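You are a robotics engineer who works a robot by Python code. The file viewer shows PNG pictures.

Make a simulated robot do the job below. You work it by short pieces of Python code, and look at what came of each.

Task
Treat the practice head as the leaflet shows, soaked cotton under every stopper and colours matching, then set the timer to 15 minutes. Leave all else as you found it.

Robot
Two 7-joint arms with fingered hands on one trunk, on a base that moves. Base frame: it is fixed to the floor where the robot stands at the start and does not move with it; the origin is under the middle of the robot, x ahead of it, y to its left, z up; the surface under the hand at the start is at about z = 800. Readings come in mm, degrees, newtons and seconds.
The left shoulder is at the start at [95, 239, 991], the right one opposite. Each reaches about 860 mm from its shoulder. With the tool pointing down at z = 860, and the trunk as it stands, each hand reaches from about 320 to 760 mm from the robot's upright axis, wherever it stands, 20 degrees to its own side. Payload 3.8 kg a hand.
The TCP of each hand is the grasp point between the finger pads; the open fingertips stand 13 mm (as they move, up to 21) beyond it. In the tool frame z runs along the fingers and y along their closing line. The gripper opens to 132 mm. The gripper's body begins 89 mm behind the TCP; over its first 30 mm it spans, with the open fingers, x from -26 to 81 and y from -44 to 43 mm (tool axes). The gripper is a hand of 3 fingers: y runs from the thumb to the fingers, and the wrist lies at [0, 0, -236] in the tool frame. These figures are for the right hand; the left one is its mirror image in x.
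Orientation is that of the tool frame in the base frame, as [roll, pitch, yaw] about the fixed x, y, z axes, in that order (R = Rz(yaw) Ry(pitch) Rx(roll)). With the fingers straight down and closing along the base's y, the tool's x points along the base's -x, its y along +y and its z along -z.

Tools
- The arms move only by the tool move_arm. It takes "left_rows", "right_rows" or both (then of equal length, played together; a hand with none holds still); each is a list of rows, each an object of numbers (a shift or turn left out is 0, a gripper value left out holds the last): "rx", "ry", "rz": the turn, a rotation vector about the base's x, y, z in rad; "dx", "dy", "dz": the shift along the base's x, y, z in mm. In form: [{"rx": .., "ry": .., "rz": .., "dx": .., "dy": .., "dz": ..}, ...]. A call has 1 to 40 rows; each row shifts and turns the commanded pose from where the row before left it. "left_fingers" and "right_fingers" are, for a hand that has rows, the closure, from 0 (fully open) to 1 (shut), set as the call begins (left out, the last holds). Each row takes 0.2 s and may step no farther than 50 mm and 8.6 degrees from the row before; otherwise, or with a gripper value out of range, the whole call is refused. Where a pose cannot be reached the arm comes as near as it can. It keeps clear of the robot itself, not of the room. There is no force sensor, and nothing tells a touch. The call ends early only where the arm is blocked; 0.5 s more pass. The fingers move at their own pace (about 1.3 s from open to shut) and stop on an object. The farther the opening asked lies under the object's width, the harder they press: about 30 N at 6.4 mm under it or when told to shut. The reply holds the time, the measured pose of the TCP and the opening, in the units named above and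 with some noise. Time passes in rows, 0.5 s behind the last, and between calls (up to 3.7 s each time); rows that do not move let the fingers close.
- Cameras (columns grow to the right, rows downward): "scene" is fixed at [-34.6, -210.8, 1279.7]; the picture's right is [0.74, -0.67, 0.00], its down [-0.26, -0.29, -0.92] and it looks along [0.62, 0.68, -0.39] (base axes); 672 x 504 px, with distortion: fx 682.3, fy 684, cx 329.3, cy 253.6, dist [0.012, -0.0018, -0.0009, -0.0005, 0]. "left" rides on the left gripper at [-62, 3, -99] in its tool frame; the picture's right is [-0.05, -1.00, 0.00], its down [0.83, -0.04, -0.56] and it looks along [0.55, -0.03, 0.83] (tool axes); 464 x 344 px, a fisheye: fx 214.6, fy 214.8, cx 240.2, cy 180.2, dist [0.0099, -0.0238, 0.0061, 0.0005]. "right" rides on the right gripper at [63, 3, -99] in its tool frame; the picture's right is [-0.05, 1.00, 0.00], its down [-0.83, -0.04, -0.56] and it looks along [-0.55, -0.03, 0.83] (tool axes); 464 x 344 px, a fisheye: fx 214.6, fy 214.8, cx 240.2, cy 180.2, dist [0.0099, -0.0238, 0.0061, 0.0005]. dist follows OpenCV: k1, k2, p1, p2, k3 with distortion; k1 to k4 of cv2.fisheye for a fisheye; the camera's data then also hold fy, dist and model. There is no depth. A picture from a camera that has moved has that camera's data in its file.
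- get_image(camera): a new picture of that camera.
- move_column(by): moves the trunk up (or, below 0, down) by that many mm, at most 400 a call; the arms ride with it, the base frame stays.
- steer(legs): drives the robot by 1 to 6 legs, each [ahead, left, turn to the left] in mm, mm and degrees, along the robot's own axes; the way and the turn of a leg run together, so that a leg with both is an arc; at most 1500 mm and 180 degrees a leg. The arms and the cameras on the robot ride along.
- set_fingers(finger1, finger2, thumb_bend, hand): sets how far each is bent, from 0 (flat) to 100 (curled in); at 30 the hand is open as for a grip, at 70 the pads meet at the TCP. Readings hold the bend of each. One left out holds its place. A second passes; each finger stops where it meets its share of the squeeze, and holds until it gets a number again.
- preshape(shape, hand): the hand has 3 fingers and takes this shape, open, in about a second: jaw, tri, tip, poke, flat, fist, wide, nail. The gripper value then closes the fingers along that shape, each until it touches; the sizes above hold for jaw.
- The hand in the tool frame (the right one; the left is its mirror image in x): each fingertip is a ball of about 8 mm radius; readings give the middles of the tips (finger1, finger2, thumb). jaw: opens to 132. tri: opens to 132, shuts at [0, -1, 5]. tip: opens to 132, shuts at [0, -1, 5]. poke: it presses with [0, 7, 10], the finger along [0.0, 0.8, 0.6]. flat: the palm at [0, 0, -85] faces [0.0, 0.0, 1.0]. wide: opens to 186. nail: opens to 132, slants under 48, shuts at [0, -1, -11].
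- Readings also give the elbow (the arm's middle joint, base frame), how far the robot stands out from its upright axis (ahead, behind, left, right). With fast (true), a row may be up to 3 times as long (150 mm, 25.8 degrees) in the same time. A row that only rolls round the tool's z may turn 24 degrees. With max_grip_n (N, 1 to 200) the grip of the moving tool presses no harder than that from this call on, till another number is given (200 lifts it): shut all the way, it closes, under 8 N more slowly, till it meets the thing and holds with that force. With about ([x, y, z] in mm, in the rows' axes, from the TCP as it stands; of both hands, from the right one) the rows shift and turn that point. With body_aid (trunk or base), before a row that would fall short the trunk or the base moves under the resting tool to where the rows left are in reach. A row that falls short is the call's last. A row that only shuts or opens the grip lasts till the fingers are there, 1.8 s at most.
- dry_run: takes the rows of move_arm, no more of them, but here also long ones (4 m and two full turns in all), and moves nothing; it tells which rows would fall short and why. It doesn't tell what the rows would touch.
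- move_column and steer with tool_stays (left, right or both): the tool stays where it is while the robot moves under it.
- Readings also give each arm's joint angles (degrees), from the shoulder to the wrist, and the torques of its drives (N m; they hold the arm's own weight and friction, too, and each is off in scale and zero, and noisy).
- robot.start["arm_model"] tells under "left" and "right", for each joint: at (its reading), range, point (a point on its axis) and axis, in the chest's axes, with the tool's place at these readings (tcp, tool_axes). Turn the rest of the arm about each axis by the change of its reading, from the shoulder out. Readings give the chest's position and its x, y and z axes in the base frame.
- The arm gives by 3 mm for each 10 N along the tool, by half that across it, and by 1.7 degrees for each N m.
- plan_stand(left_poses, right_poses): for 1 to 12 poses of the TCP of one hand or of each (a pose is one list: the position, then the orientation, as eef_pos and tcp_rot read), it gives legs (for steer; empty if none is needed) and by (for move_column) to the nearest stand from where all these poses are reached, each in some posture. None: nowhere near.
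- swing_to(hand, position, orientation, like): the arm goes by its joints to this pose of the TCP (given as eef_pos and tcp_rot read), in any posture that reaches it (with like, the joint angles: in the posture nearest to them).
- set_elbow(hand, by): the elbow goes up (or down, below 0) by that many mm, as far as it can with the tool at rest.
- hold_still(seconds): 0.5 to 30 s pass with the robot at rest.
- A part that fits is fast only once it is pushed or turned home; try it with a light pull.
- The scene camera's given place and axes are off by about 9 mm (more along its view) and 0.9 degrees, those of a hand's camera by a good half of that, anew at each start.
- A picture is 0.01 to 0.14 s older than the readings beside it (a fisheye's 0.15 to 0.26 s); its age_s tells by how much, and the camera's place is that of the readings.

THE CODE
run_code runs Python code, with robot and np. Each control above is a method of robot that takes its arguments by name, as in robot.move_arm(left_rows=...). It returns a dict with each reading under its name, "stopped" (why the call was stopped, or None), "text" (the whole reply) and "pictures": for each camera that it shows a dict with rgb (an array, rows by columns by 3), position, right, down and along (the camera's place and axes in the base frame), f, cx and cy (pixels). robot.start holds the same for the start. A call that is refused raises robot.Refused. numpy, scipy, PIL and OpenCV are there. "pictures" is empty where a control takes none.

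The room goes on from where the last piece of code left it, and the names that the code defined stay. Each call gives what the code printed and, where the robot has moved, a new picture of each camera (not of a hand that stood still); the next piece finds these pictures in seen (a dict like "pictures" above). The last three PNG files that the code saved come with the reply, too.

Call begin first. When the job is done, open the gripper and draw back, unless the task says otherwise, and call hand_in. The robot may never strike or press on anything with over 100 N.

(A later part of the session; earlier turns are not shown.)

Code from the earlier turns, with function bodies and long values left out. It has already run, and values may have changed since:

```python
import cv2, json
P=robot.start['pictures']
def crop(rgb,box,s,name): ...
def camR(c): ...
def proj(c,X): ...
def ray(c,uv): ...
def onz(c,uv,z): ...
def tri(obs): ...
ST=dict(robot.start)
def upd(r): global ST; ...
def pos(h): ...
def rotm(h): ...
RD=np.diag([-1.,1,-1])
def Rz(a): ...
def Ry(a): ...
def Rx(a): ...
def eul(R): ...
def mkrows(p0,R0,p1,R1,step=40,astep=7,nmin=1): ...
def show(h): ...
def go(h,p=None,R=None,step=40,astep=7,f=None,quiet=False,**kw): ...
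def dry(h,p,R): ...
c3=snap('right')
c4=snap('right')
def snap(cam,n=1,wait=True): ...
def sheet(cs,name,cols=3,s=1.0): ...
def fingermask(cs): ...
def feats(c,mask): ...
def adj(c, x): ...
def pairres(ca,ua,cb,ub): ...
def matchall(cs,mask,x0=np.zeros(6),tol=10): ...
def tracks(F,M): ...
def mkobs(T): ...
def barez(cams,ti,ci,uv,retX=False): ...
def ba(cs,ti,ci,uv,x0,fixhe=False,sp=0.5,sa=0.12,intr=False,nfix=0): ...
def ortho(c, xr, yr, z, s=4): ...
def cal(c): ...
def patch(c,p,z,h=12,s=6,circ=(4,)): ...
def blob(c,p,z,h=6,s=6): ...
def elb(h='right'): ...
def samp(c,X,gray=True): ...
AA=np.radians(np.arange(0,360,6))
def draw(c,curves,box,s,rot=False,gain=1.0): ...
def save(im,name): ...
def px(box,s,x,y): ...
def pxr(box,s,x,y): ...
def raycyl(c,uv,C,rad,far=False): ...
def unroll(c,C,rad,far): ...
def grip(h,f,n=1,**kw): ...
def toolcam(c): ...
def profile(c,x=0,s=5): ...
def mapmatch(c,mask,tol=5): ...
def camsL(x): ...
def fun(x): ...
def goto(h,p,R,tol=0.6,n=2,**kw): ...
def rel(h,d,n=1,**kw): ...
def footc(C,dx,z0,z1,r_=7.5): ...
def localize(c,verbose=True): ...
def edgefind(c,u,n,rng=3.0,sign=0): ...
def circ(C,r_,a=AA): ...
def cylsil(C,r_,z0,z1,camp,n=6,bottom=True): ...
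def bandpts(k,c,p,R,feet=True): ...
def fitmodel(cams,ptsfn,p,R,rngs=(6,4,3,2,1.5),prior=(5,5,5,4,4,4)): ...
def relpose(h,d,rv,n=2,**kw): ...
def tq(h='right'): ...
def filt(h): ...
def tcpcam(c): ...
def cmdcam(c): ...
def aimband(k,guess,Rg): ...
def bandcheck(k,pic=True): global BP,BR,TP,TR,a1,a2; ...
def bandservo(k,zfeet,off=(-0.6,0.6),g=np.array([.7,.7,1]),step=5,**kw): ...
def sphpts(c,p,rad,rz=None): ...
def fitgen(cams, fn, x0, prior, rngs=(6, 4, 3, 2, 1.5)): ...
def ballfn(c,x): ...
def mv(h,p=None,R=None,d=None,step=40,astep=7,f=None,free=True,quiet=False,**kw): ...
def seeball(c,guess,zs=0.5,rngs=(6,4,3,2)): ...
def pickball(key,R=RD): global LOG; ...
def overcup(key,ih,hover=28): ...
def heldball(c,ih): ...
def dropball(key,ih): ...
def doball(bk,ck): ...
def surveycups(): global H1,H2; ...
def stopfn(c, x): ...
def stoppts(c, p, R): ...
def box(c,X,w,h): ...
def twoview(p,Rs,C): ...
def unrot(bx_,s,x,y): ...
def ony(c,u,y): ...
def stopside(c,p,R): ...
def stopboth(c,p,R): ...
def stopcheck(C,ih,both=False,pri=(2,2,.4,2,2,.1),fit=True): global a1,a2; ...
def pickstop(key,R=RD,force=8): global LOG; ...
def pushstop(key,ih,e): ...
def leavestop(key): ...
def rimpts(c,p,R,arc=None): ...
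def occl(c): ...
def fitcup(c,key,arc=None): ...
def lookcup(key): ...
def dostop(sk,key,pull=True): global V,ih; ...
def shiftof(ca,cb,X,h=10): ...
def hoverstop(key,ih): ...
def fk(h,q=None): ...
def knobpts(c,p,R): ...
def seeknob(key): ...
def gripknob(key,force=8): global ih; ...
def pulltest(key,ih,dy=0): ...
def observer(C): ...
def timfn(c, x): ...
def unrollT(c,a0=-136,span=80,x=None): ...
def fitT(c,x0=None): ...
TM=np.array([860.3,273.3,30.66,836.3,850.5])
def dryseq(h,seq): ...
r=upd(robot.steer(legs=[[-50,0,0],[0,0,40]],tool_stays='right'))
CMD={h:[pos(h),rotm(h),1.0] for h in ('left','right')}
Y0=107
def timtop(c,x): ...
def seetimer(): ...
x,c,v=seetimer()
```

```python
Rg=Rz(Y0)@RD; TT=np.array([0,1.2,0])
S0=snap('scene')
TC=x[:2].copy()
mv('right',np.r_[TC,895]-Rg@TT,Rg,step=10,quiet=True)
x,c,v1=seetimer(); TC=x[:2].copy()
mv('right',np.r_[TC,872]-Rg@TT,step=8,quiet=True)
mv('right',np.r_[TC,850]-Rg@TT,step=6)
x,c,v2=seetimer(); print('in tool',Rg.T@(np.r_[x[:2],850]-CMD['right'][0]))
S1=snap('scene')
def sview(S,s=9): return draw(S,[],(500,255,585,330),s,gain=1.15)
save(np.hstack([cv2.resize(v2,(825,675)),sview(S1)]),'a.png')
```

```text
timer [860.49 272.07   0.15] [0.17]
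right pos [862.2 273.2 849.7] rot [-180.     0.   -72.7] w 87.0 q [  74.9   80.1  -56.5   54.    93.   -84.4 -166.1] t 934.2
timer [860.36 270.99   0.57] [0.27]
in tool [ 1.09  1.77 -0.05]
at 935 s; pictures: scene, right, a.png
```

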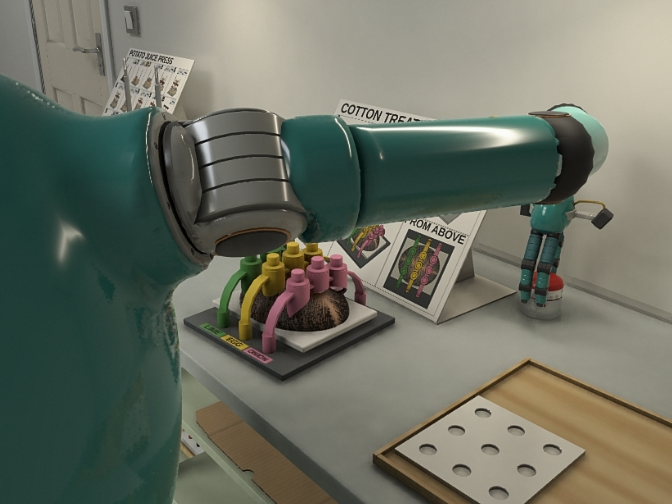

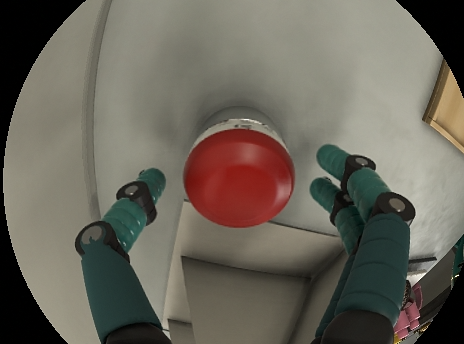

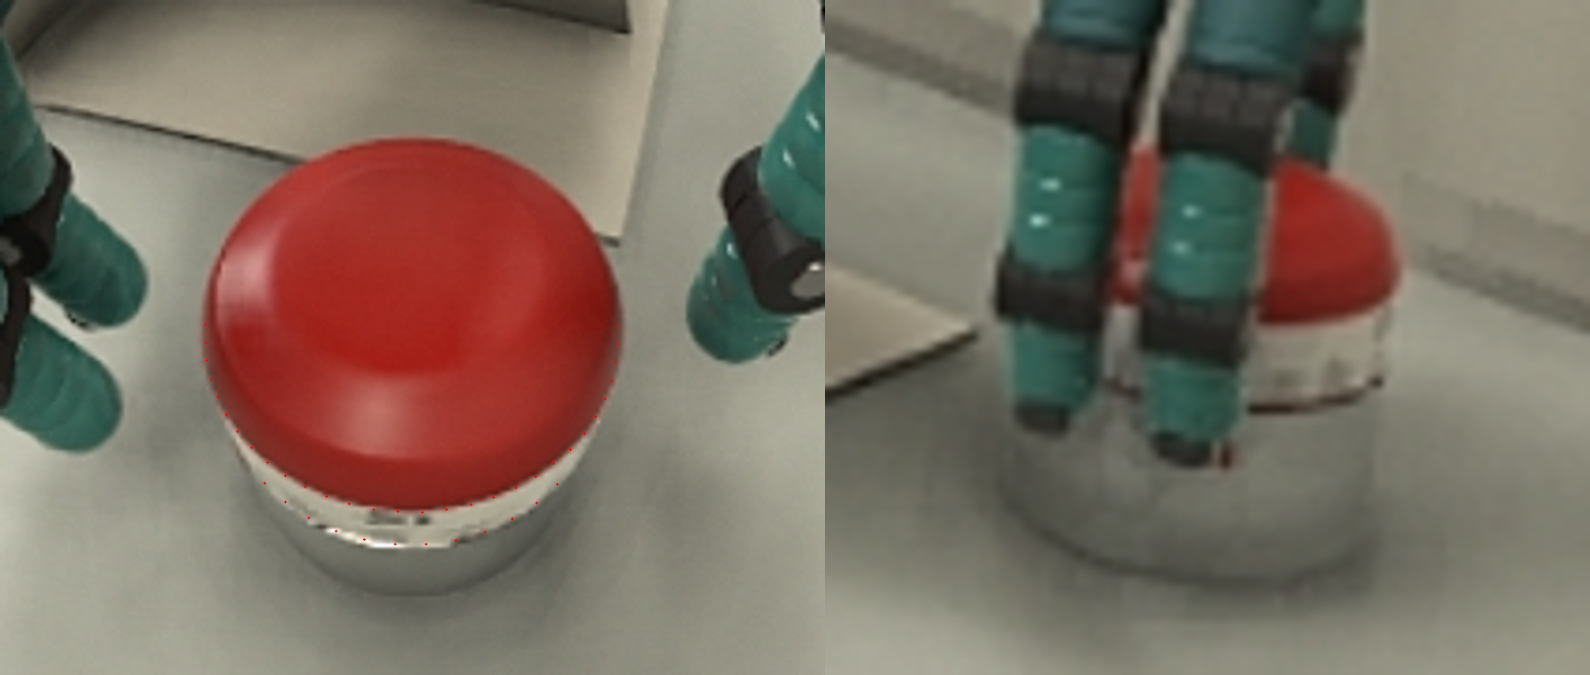

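```python
def markx(S):
    im=np.asarray(S['rgb']).astype(float)[303:308,522:560]; r_=(im[...,0]-im[...,1]).mean(0); r_=np.clip(r_-np.median(r_)-6,0,None)
    return round(522+(r_*np.arange(len(r_))).sum()/max(r_.sum(),1e-6),2)
print('mark px at start',markx(S0))
mv('right',d=Rg@np.array([0.6,0.3,0]),quiet=True)
grip('right',1.0,max_grip_n=16); tq()
mv('right',d=[0,0,-3.5],step=1.2,quiet=True,free=False); tq()
TURN=0
def twist(a):
    global TURN
    R0_=CMD['right'][1]; n=int(np.ceil(abs(a)/4))
    # about the timer's axis, 1 mm off the TCP
    p0=CMD['right'][0]; off=R0_@np.array([0,0.8,0]); R1=Rz(-a)@R0_
    mv('right',p0+off-Rz(-a)@off,R1,astep=4,free=False,quiet=True); TURN+=a
    S=snap('scene'); print('turned',TURN,'yaw',ST['right_tcp_rot'][2],'pos',pos('right'),'mark px',markx(S),'w',ST['right_gripper_width']); tq(); return S
S2=twist(18)
c=snap('right',wait=False)
save(np.hstack([draw(c,[],(130,90,350,270),3.75,rot=True,gain=1.2),sview(S2)]),'a.png')
```

```text
mark px at start 544.09
w 54.5 tips [[12.5, 32.9, 5.2], [-12.4, 32.7, 4.9], [0.1, -37.4, 4.3]] bend [55.0, 55.0, 52.0]
torques [ 8.73 12.52  6.35 -1.87  0.01  0.06  0.14]
torques [ 6.75 10.16  4.9  -1.6  -0.01  0.29  0.12]
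turned 18 yaw -90.9 pos [861.4 273.2 849.4] mark px 544.07 w 54.5
torques [ 7.4  11.41  5.14 -1.45  0.09  0.15  0.14]
at 941 s; pictures: scene, right, a.png
```

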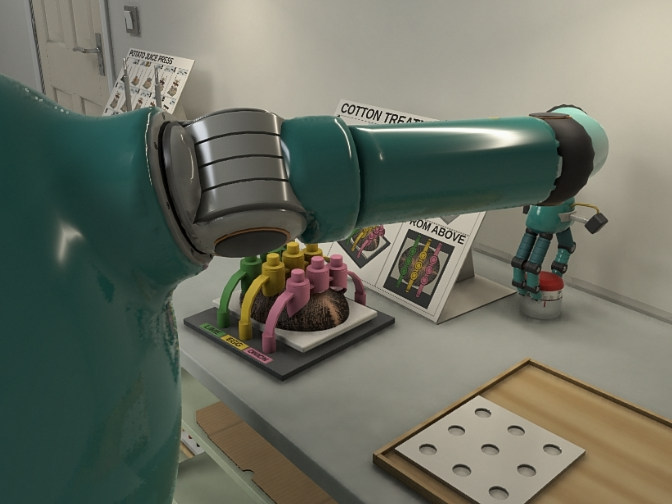

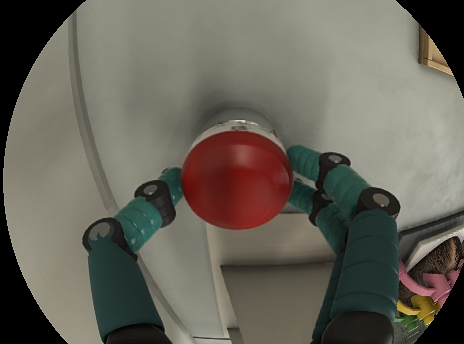

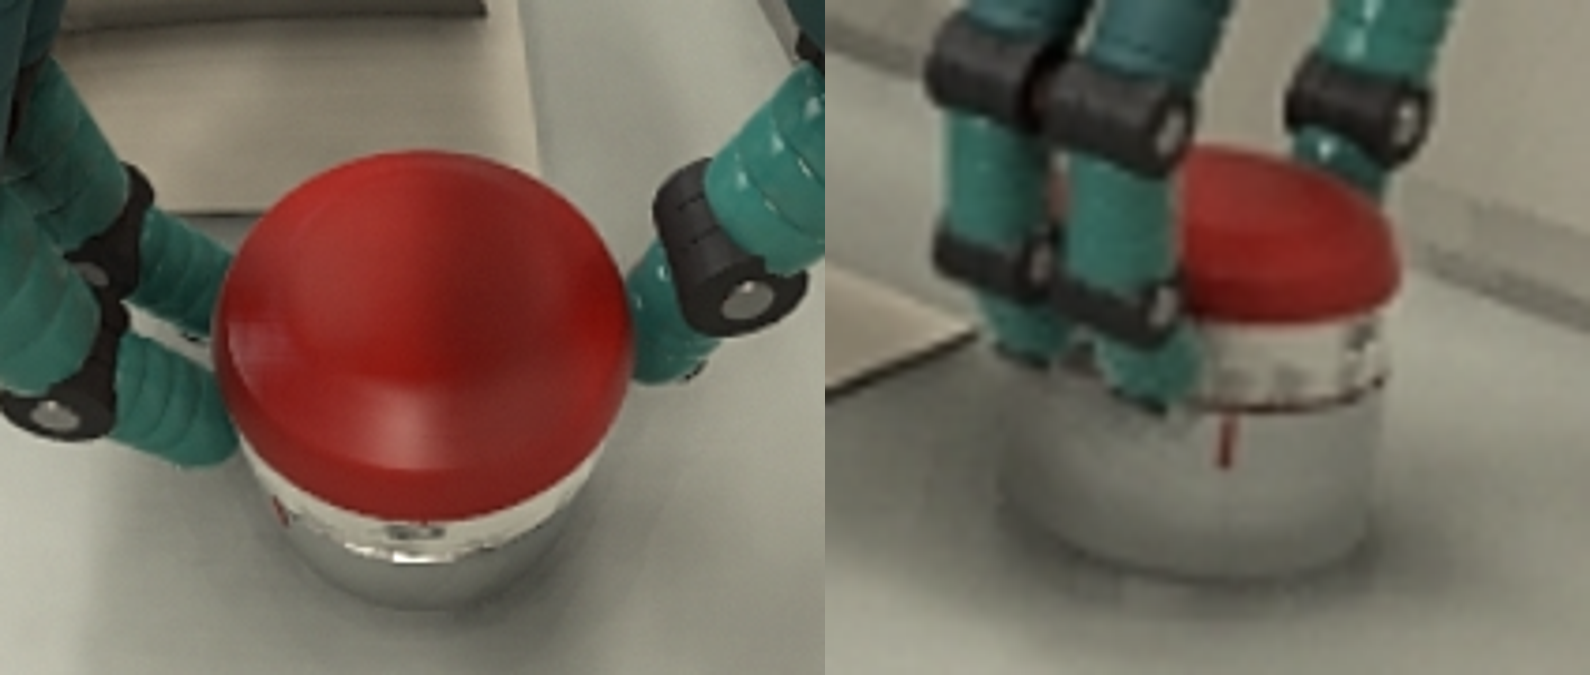

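```python
S3=twist(37)
assert abs(markx(S3)-544.1)<1.0
S4=twist(37)
c=cmdcam(snap('right',wait=False))
save(np.hstack([draw(c,[],(150,90,330,180),7.5,rot=True,gain=1.3)[:, :],sview(S4)]),'a.png')
print(ST['clock'])
```

```text
turned 55 yaw -127.8 pos [861.6 273.4 849.3] mark px 543.85 w 54.5
torques [ 7.49 12.32  5.03 -2.18 -0.2   0.21  0.15]
turned 92 yaw -165.2 pos [861.7 273.2 849.1] mark px 543.54 w 54.5
torques [ 7.12 10.81  4.88 -1.4   0.12  0.12  0.15]
946.6
at 947 s; pictures: scene, right
```

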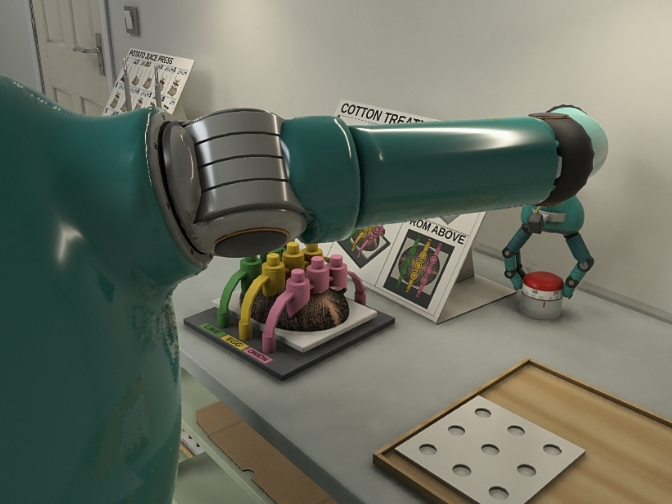

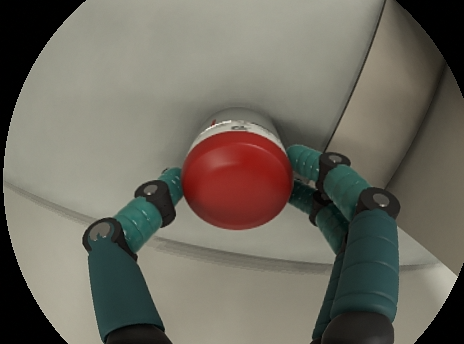

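```python
mv('right',d=[0,0,2.5],quiet=True,free=False)
grip('right',0.42); tset=ST['clock']
mv('right',d=[0,0,36],step=12,quiet=True)
Rk=Rz(42)@Ry(-55)@RD; dirk=np.array([np.cos(np.radians(42)),np.sin(np.radians(42)),0])
dryseq('right',[([820,225,895],Rz(30)@RD),(np.r_[TM[:2],885]-60*dirk,Rk),(np.r_[TM[:2],876]+18*dirk,Rk)])
mv('right',[820,225,895],Rz(30)@RD,step=25,quiet=True,f=0.22)
mv('right',np.r_[TM[:2],885]-60*dirk,Rk,step=25,quiet=True)
mv('right',np.r_[TM[:2],876]+12*dirk,step=20)
K6=cmdcam(snap('right')); x=fitT(K6); print(x,'s since release',ST['clock']-tset)
U=np.clip(unrollT(K6,a0=-139,x=x)*1.3,0,255); save(U,'t1.png')
save(draw(K6,[],box(K6,np.r_[TM[:2],838],90,70),5,rot=True,gain=1.2),'t2.png')
```

```text
w 75.4 tips [[12.2, 46.1, 5.3], [-11.8, 46.0, 5.6], [0.0, -47.4, 4.3]] bend [47.0, 47.0, 47.0]
5 every row is in reach
right fingertips at the last pose, as now bent (base frame): [[841.0, 319.0, 863.0], [851.0, 328.0, 883.0], [908.0, 253.0, 874.0]]
['right hand out of reach, approached as far as the arm can: row 2 (row 2: joint 3, 5 at its end (1 is at the shoulder); short by 16.0 mm and 0.0 degrees)']
right pos [830.5 248.  883.7] rot [-179.6   55.  -137.7] w 101.7 q [ 132.2  122.  -146.4  100.8  162.4   -3.4 -159.4] t 953.9
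Traceback (most recent call last):
  File "code94", line 9, in <module>
    mv('right',np.r_[TM[:2],876]+12*dirk,step=20)
    ~~^^^^^^^^^^^^^^^^^^^^^^^^^^^^^^^^^^^^^^^^^^^
  File "code50", line 11, in mv
    print([l for l in r['text'].splitlines() if 'short' in l or 'stop' in l]); CMD[h]=[pos(h),rotm(h),1.0]; show(h); raise RuntimeError('move did not complete')
                                                                                                                     ^^^^^^^^^^^^^^^^^^^^^^^^^^^^^^^^^^^^^^^^^^^
RuntimeError: move did not complete
at 954 s; pictures: scene, right
```

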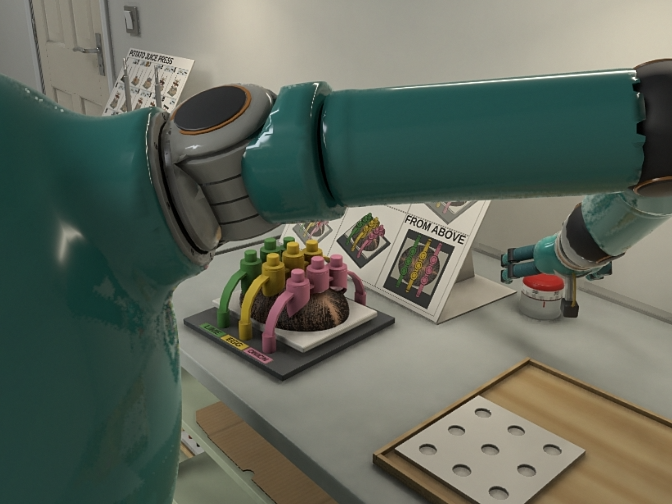

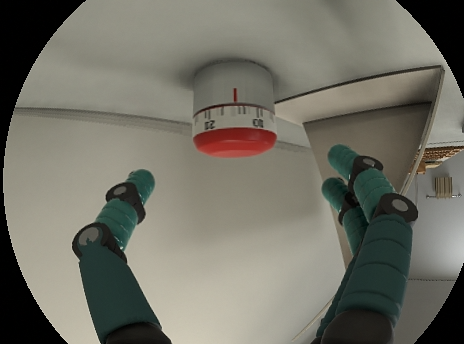

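```python
K6=cal(snap('right',wait=False)); x=fitT(K6); print(x,'s since release',ST['clock']-tset)
U=np.clip(unrollT(K6,a0=-139,x=x)*1.3,0,255); save(U,'t1.png')
g=U.mean(2); red=np.clip((U[300:380,:,0]-U[300:380,:,1]).mean(0)-25,0,None); xm=(red*np.arange(1280)).sum()/red.sum()
from scipy.signal import find_peaks
for nm,rows_ in (('long ticks',slice(135,155)),('all ticks',slice(180,220))):
    pr=g[rows_].mean(0); pr=cv2.blur(pr[None],(121,1))[0]-pr; pk,_=find_peaks(pr,height=8,distance=25); print(nm,'minutes from mark',((pk-xm)/48).round(2))
```

```text
[861.57 271.92  30.66 836.71 851.12] s since release 5.7999999999999545
long ticks minutes from mark [-4.66  0.44  5.53 10.59]
all ticks minutes from mark [-9.14 -5.7  -4.66 -1.72 -0.72  2.69  5.5   6.57 10.36]
at 954 s; pictures: t1.png
```

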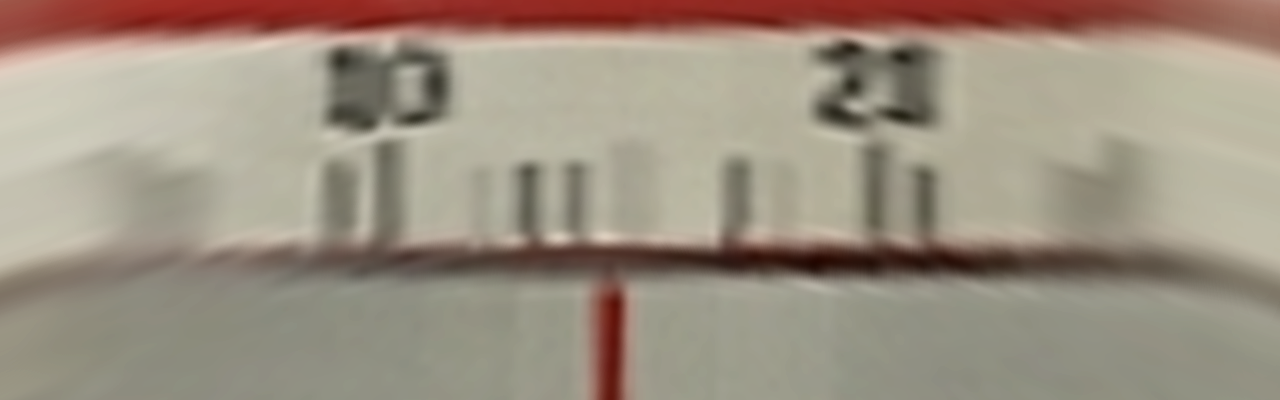

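```python
def readT(c,name=None):
    x=fitT(c); U=np.clip(unrollT(c,a0=-139,x=x)*1.3,0,255)
    if name: save(U,name)
    g=U.mean(2); red=np.clip((U[300:380,:,0]-U[300:380,:,1]).mean(0)-25,0,None); xm=(red*np.arange(1280)).sum()/red.sum()
    pr=g[140:235].mean(0); pr=cv2.blur(pr[None],(121,1))[0]-pr
    def at(x0):
        s_=np.arange(int(x0-24),int(x0+24)); j=s_[pr[s_].argmax()]; s_=np.arange(j-12,j+13); w=np.clip(pr[s_],0,None); return (w*s_).sum()/w.sum()
    top=g[45:125].mean(0); top=np.clip(np.median(top[300:1000])-top-12,0,None)
    n10=(top[260:520]*np.arange(260,520)).sum()/top[260:520].sum(); n20=(top[760:1020]*np.arange(760,1020)).sum()/top[760:1020].sum()
    a,b=at(n10),at(n20); print('t',ST['clock'],'reads',round(10+10*(xm-a)/(b-a),2),'by numbers',round(10+10*(xm-n10)/(n20-n10),2),'mark az',round(-139+(xm-640)/8,1))
readT(K6)
upd(robot.hold_still(seconds=20)); readT(cal(snap('right',wait=False)))
mv('right',d=-55*dirk+[0,0,20],step=15)
dryseq('right',[([780,200,940],Rz(45)@RD),(np.r_[TM[:2],900],Rz(60)@RD),(np.r_[TM[:2],846],Rz(60)@RD),(np.r_[TM[:2],846],Rz(50)@RD)])
```

```text
t 953.9 reads 14.57 by numbers 14.56 mark az -142.8
t 973.9 reads 13.83 by numbers 13.84 mark az -142.6
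right pos [789.4 212.9 903. ] rot [-179.6   55.  -137.7] w 101.7 q [ 116.4  131.7 -130.5  109.1  147.    -6.2 -147.3] t 975.1
7 every row is in reach
right fingertips at the last pose, as now bent (base frame): [[807.0, 302.0, 841.0], [822.0, 321.0, 841.0], [906.0, 234.0, 842.0]]
at 975 s; pictures: scene, right
```

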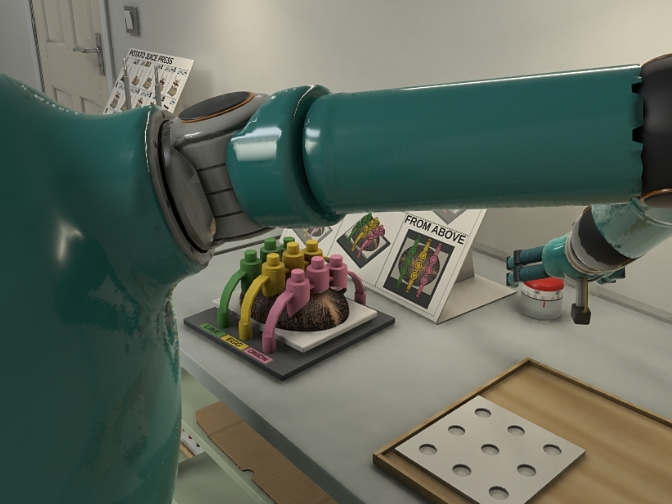

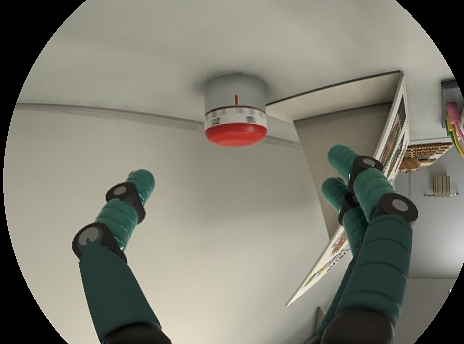

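```python
Y0=46; Rg=Rz(Y0)@RD
mv('right',[780,200,940],Rg,step=25,astep=5,f=0.36); print(ST['right_elbow'])
mv('right',[845,255,915],step=20); print(ST['right_elbow'])
x,c,v1=seetimer(); TC=x[:2].copy()
mv('right',np.r_[TC,885]-Rg@TT,step=12,quiet=True)
x,c,v1=seetimer(); TC=x[:2].copy()
mv('right',np.r_[TC,850]-Rg@TT,step=8); print(ST['right_elbow'])
x,c,v2=seetimer(); e=np.r_[x[:2],850]-Rg@TT-CMD['right'][0]; print('off by',e)
assert np.linalg.norm(e[:2])<3
mv('right',d=[e[0]*.7,e[1]*.7,0],quiet=True)
grip('right',1.0,max_grip_n=16)
mv('right',d=[0,0,-3.5],step=1.2,quiet=True,free=False)
def topread(name):
    x,c,v=seetimer(); xx=np.array([x[0],x[1],30.66,836.3+x[2],850.5+x[2]])
    U=np.clip(unrollT(c,a0=-139,x=xx)*1.3,0,255); S=snap('scene',wait=False)
    save(np.vstack([U,cv2.resize(draw(c,[],(176,98,304,150),10,rot=True,gain=1.3),(1280,520))]),name); print('mark px',markx(S)); return U
U=topread('t3.png')
```

```text
right pos [780.3 198.8 940.5] rot [ 179.8    0.1 -134.6] w 82.8 q [ 78.8 108.1 -67.1  84.3 107.7 -82.1 -98.7] t 977.9
[526.7, 43.3, 1207.6]
right pos [845.6 255.4 916.3] rot [ 179.8    0.1 -134.6] w 82.8 q [  83.2   89.8  -64.9   62.8   99.6  -87.5 -102.1] t 979.2
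[578.2, 113.5, 1161.0]
timer [861.17 272.04  -0.01] [0.17]
timer [860.61 272.41   0.17] [0.2]
right pos [860.6 273.8 851.5] rot [ 180.     0.  -134.3] w 82.8 q [  79.1   81.8  -65.    54.8   97.7  -81.8 -104.2] t 982.9
[596.0, 144.1, 1127.5]
timer [861.12 272.01   0.27] [0.2]
off by [ 0.65 -0.77 -0.25]
w 54.7 tips [[13.3, 33.7, 5.6], [-11.6, 34.2, 4.7], [0.5, -37.7, 4.1]] bend [54.0, 54.0, 53.0]
timer [860.35 271.49  -0.27] [0.22]
mark px 543.82
at 987 s; pictures: scene, right, t3.png
```

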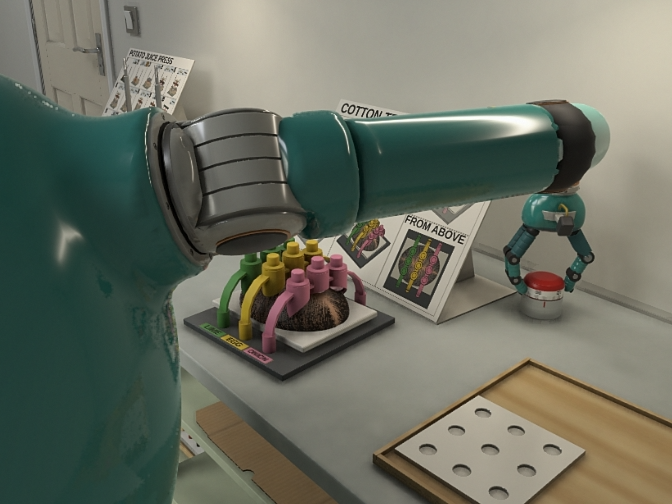

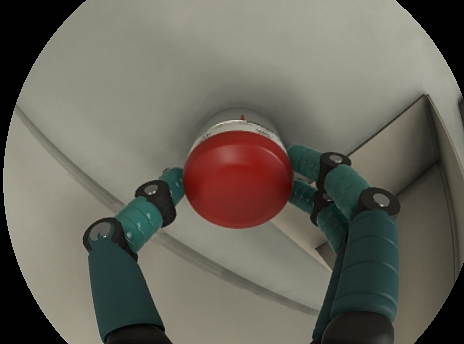

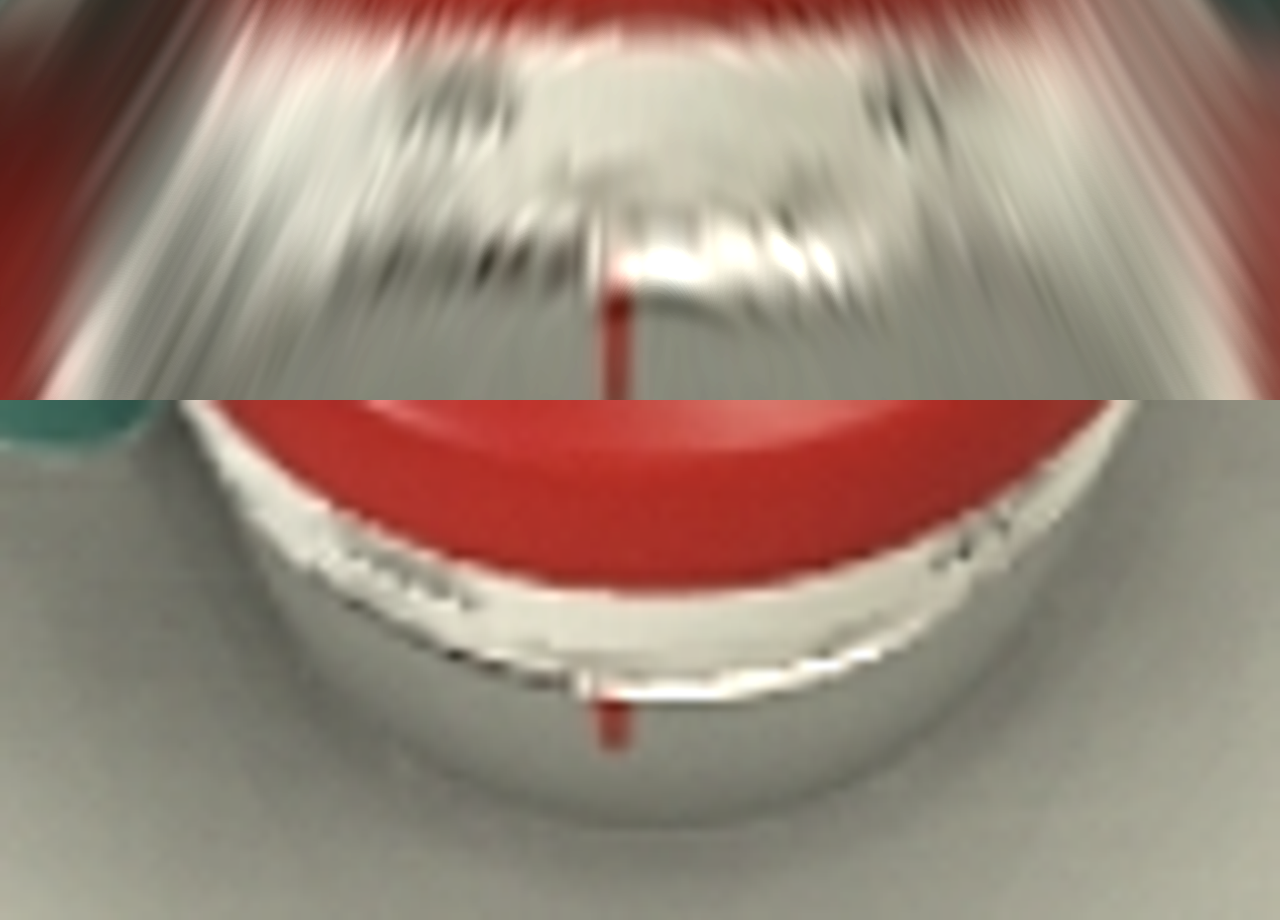

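```python
S5=twist(10.5)
U=topread('t4.png')
```

```text
turned 102.5 yaw -144.5 pos [860.8 270.7 850.1] mark px 543.83 w 54.8
torques [ 7.   10.71  4.33 -2.41 -0.24  0.27  0.14]
timer [860.23 271.67  -0.22] [0.23]
mark px 543.81
at 989 s; pictures: scene, right, t4.png
```

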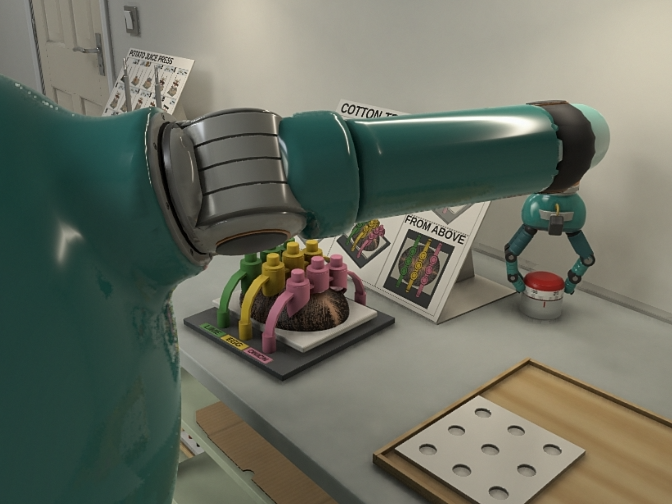

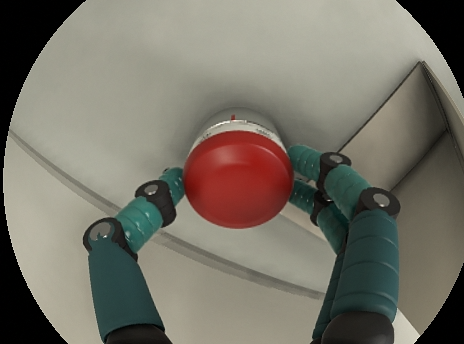

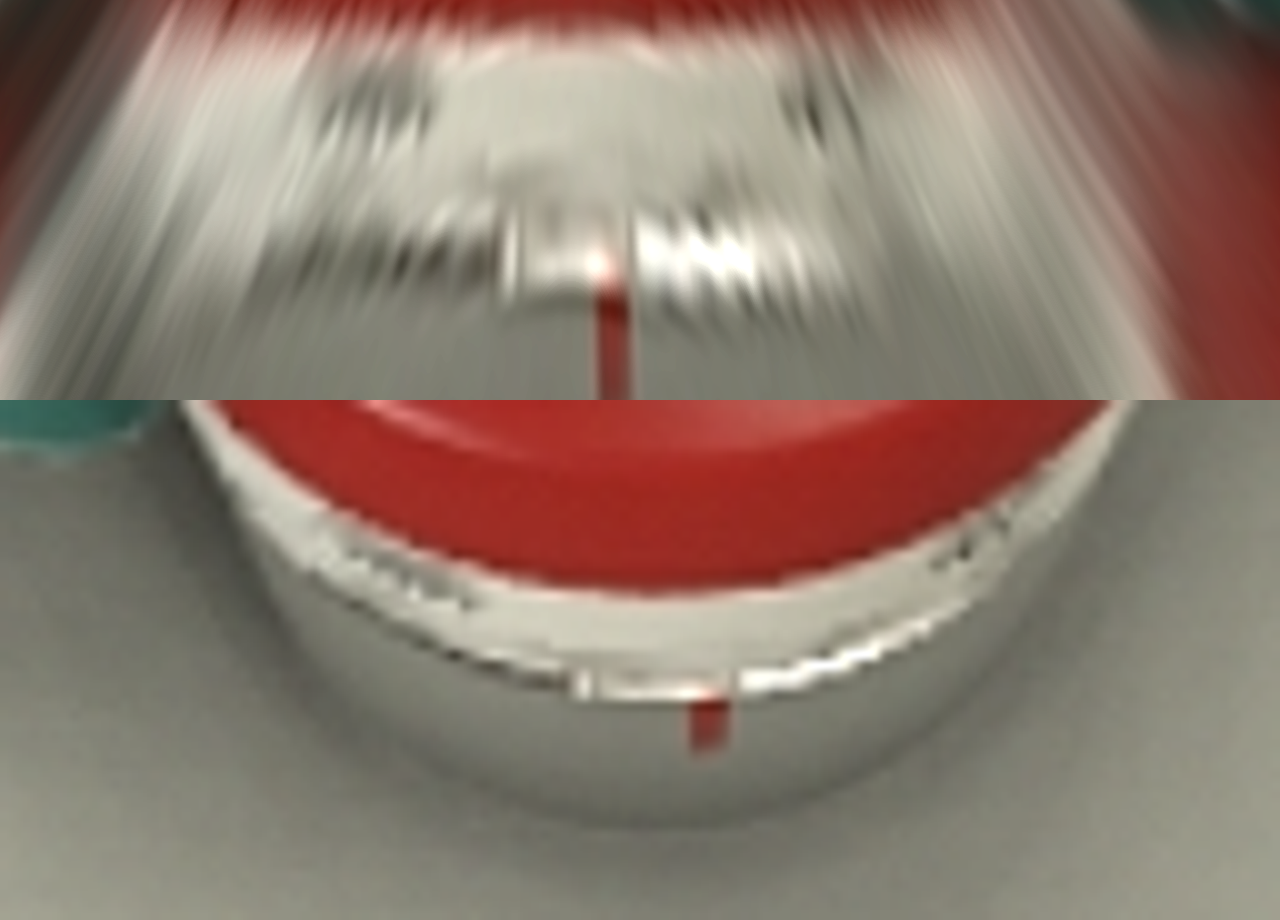

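```python
mv('right',d=[0,0,2.5],quiet=True,free=False)
grip('right',0.38); tset=ST['clock']
mv('right',d=[0,0,45],step=15,quiet=True)
mv('right',[770,190,970],step=35,quiet=True)
mv('right',[710,140,990],step=35,f=0.0)
upd(robot.hold_still(seconds=0.6))
S=snap('scene',wait=False); print('s since release',ST['clock']-tset,'mark px',markx(S),'w',ST['right_gripper_width'],ST['left_gripper_width'])
save(np.hstack([sview(S0,8),sview(S,8)]),'t5.png')
save(np.hstack([draw(P['scene'],[],(170,90,530,390),2.2),draw(S,[],(170,90,530,390),2.2)]),'t6.png')
```

```text
w 79.6 tips [[12.4, 47.5, 4.2], [-12.0, 48.7, 5.8], [0.3, -50.1, 3.8]] bend [45.0, 45.0, 47.0]
right pos [710.3 141.3 990.5] rot [-180.     0.  -144.3] w 131.9 q [ 78.8 126.5 -69.1  98.7 114.9 -81.1 -91.9] t 994.2
s since release 4.199999999999932 mark px 543.85 w 131.9 131.8
at 995 s; pictures: scene, right, t5.png, t6.png
```

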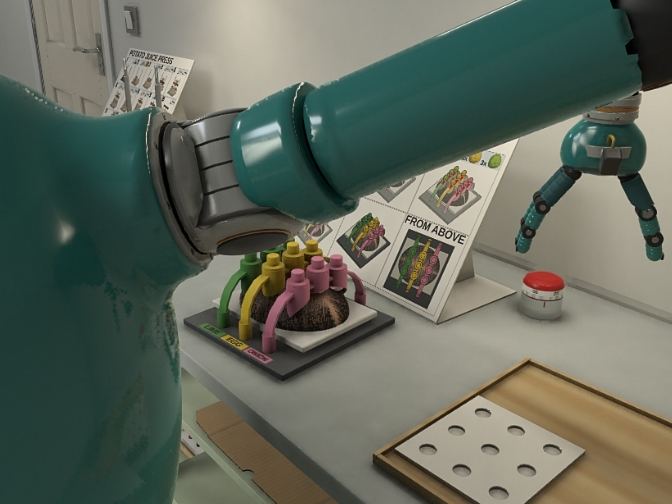

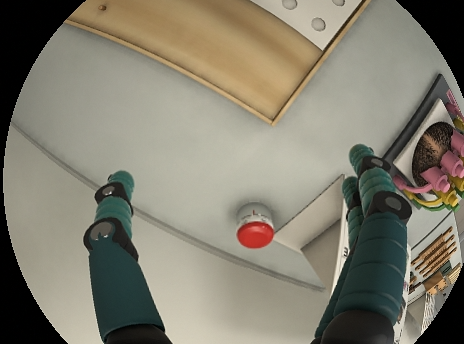

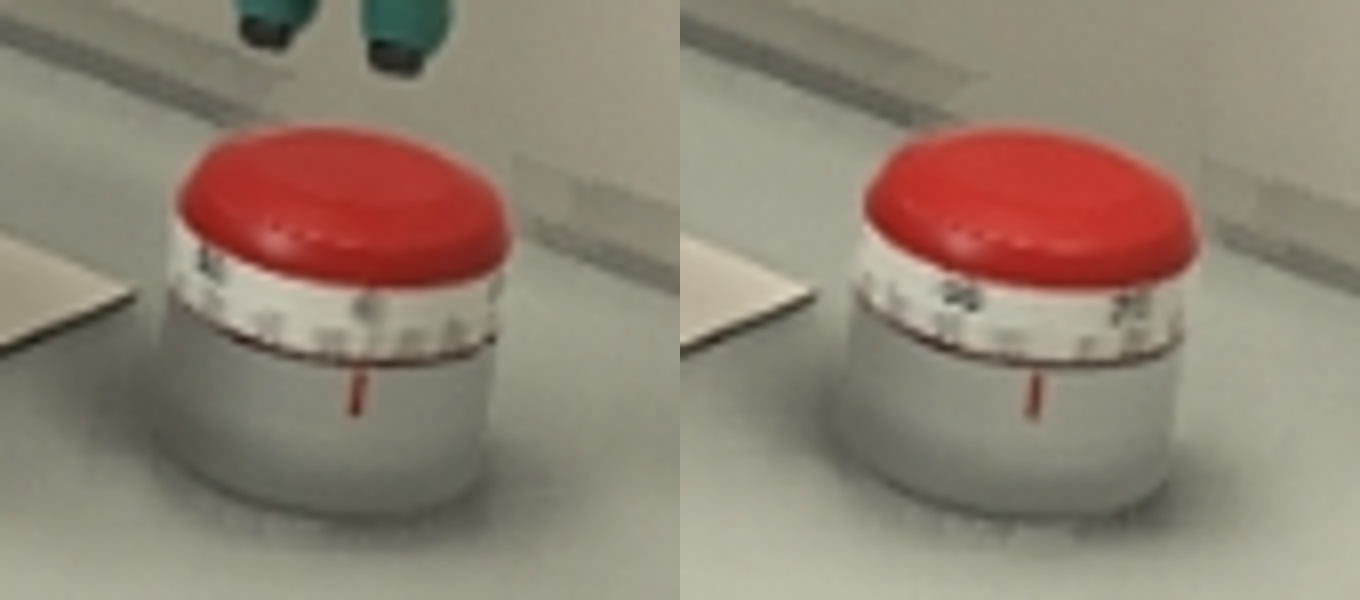

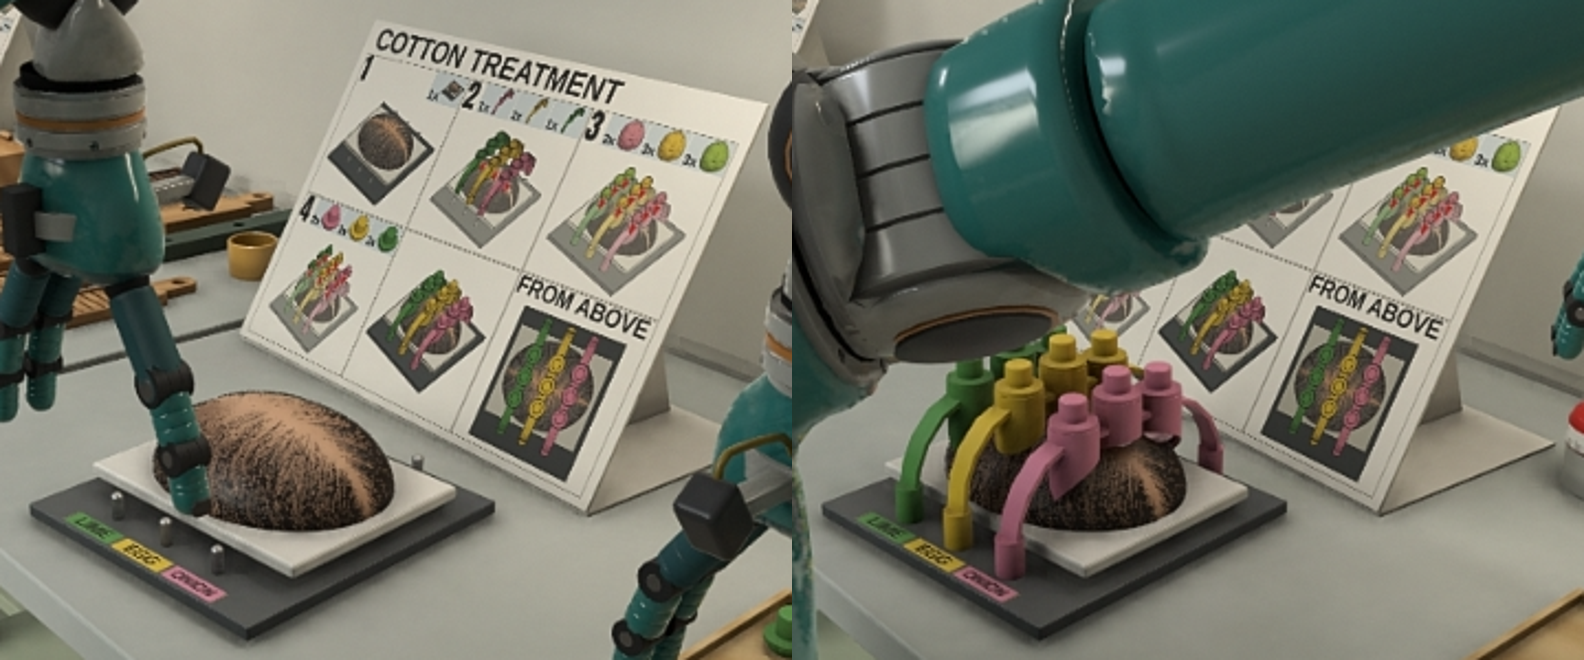

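Request:
hand_in()

```text
Handed in.
```

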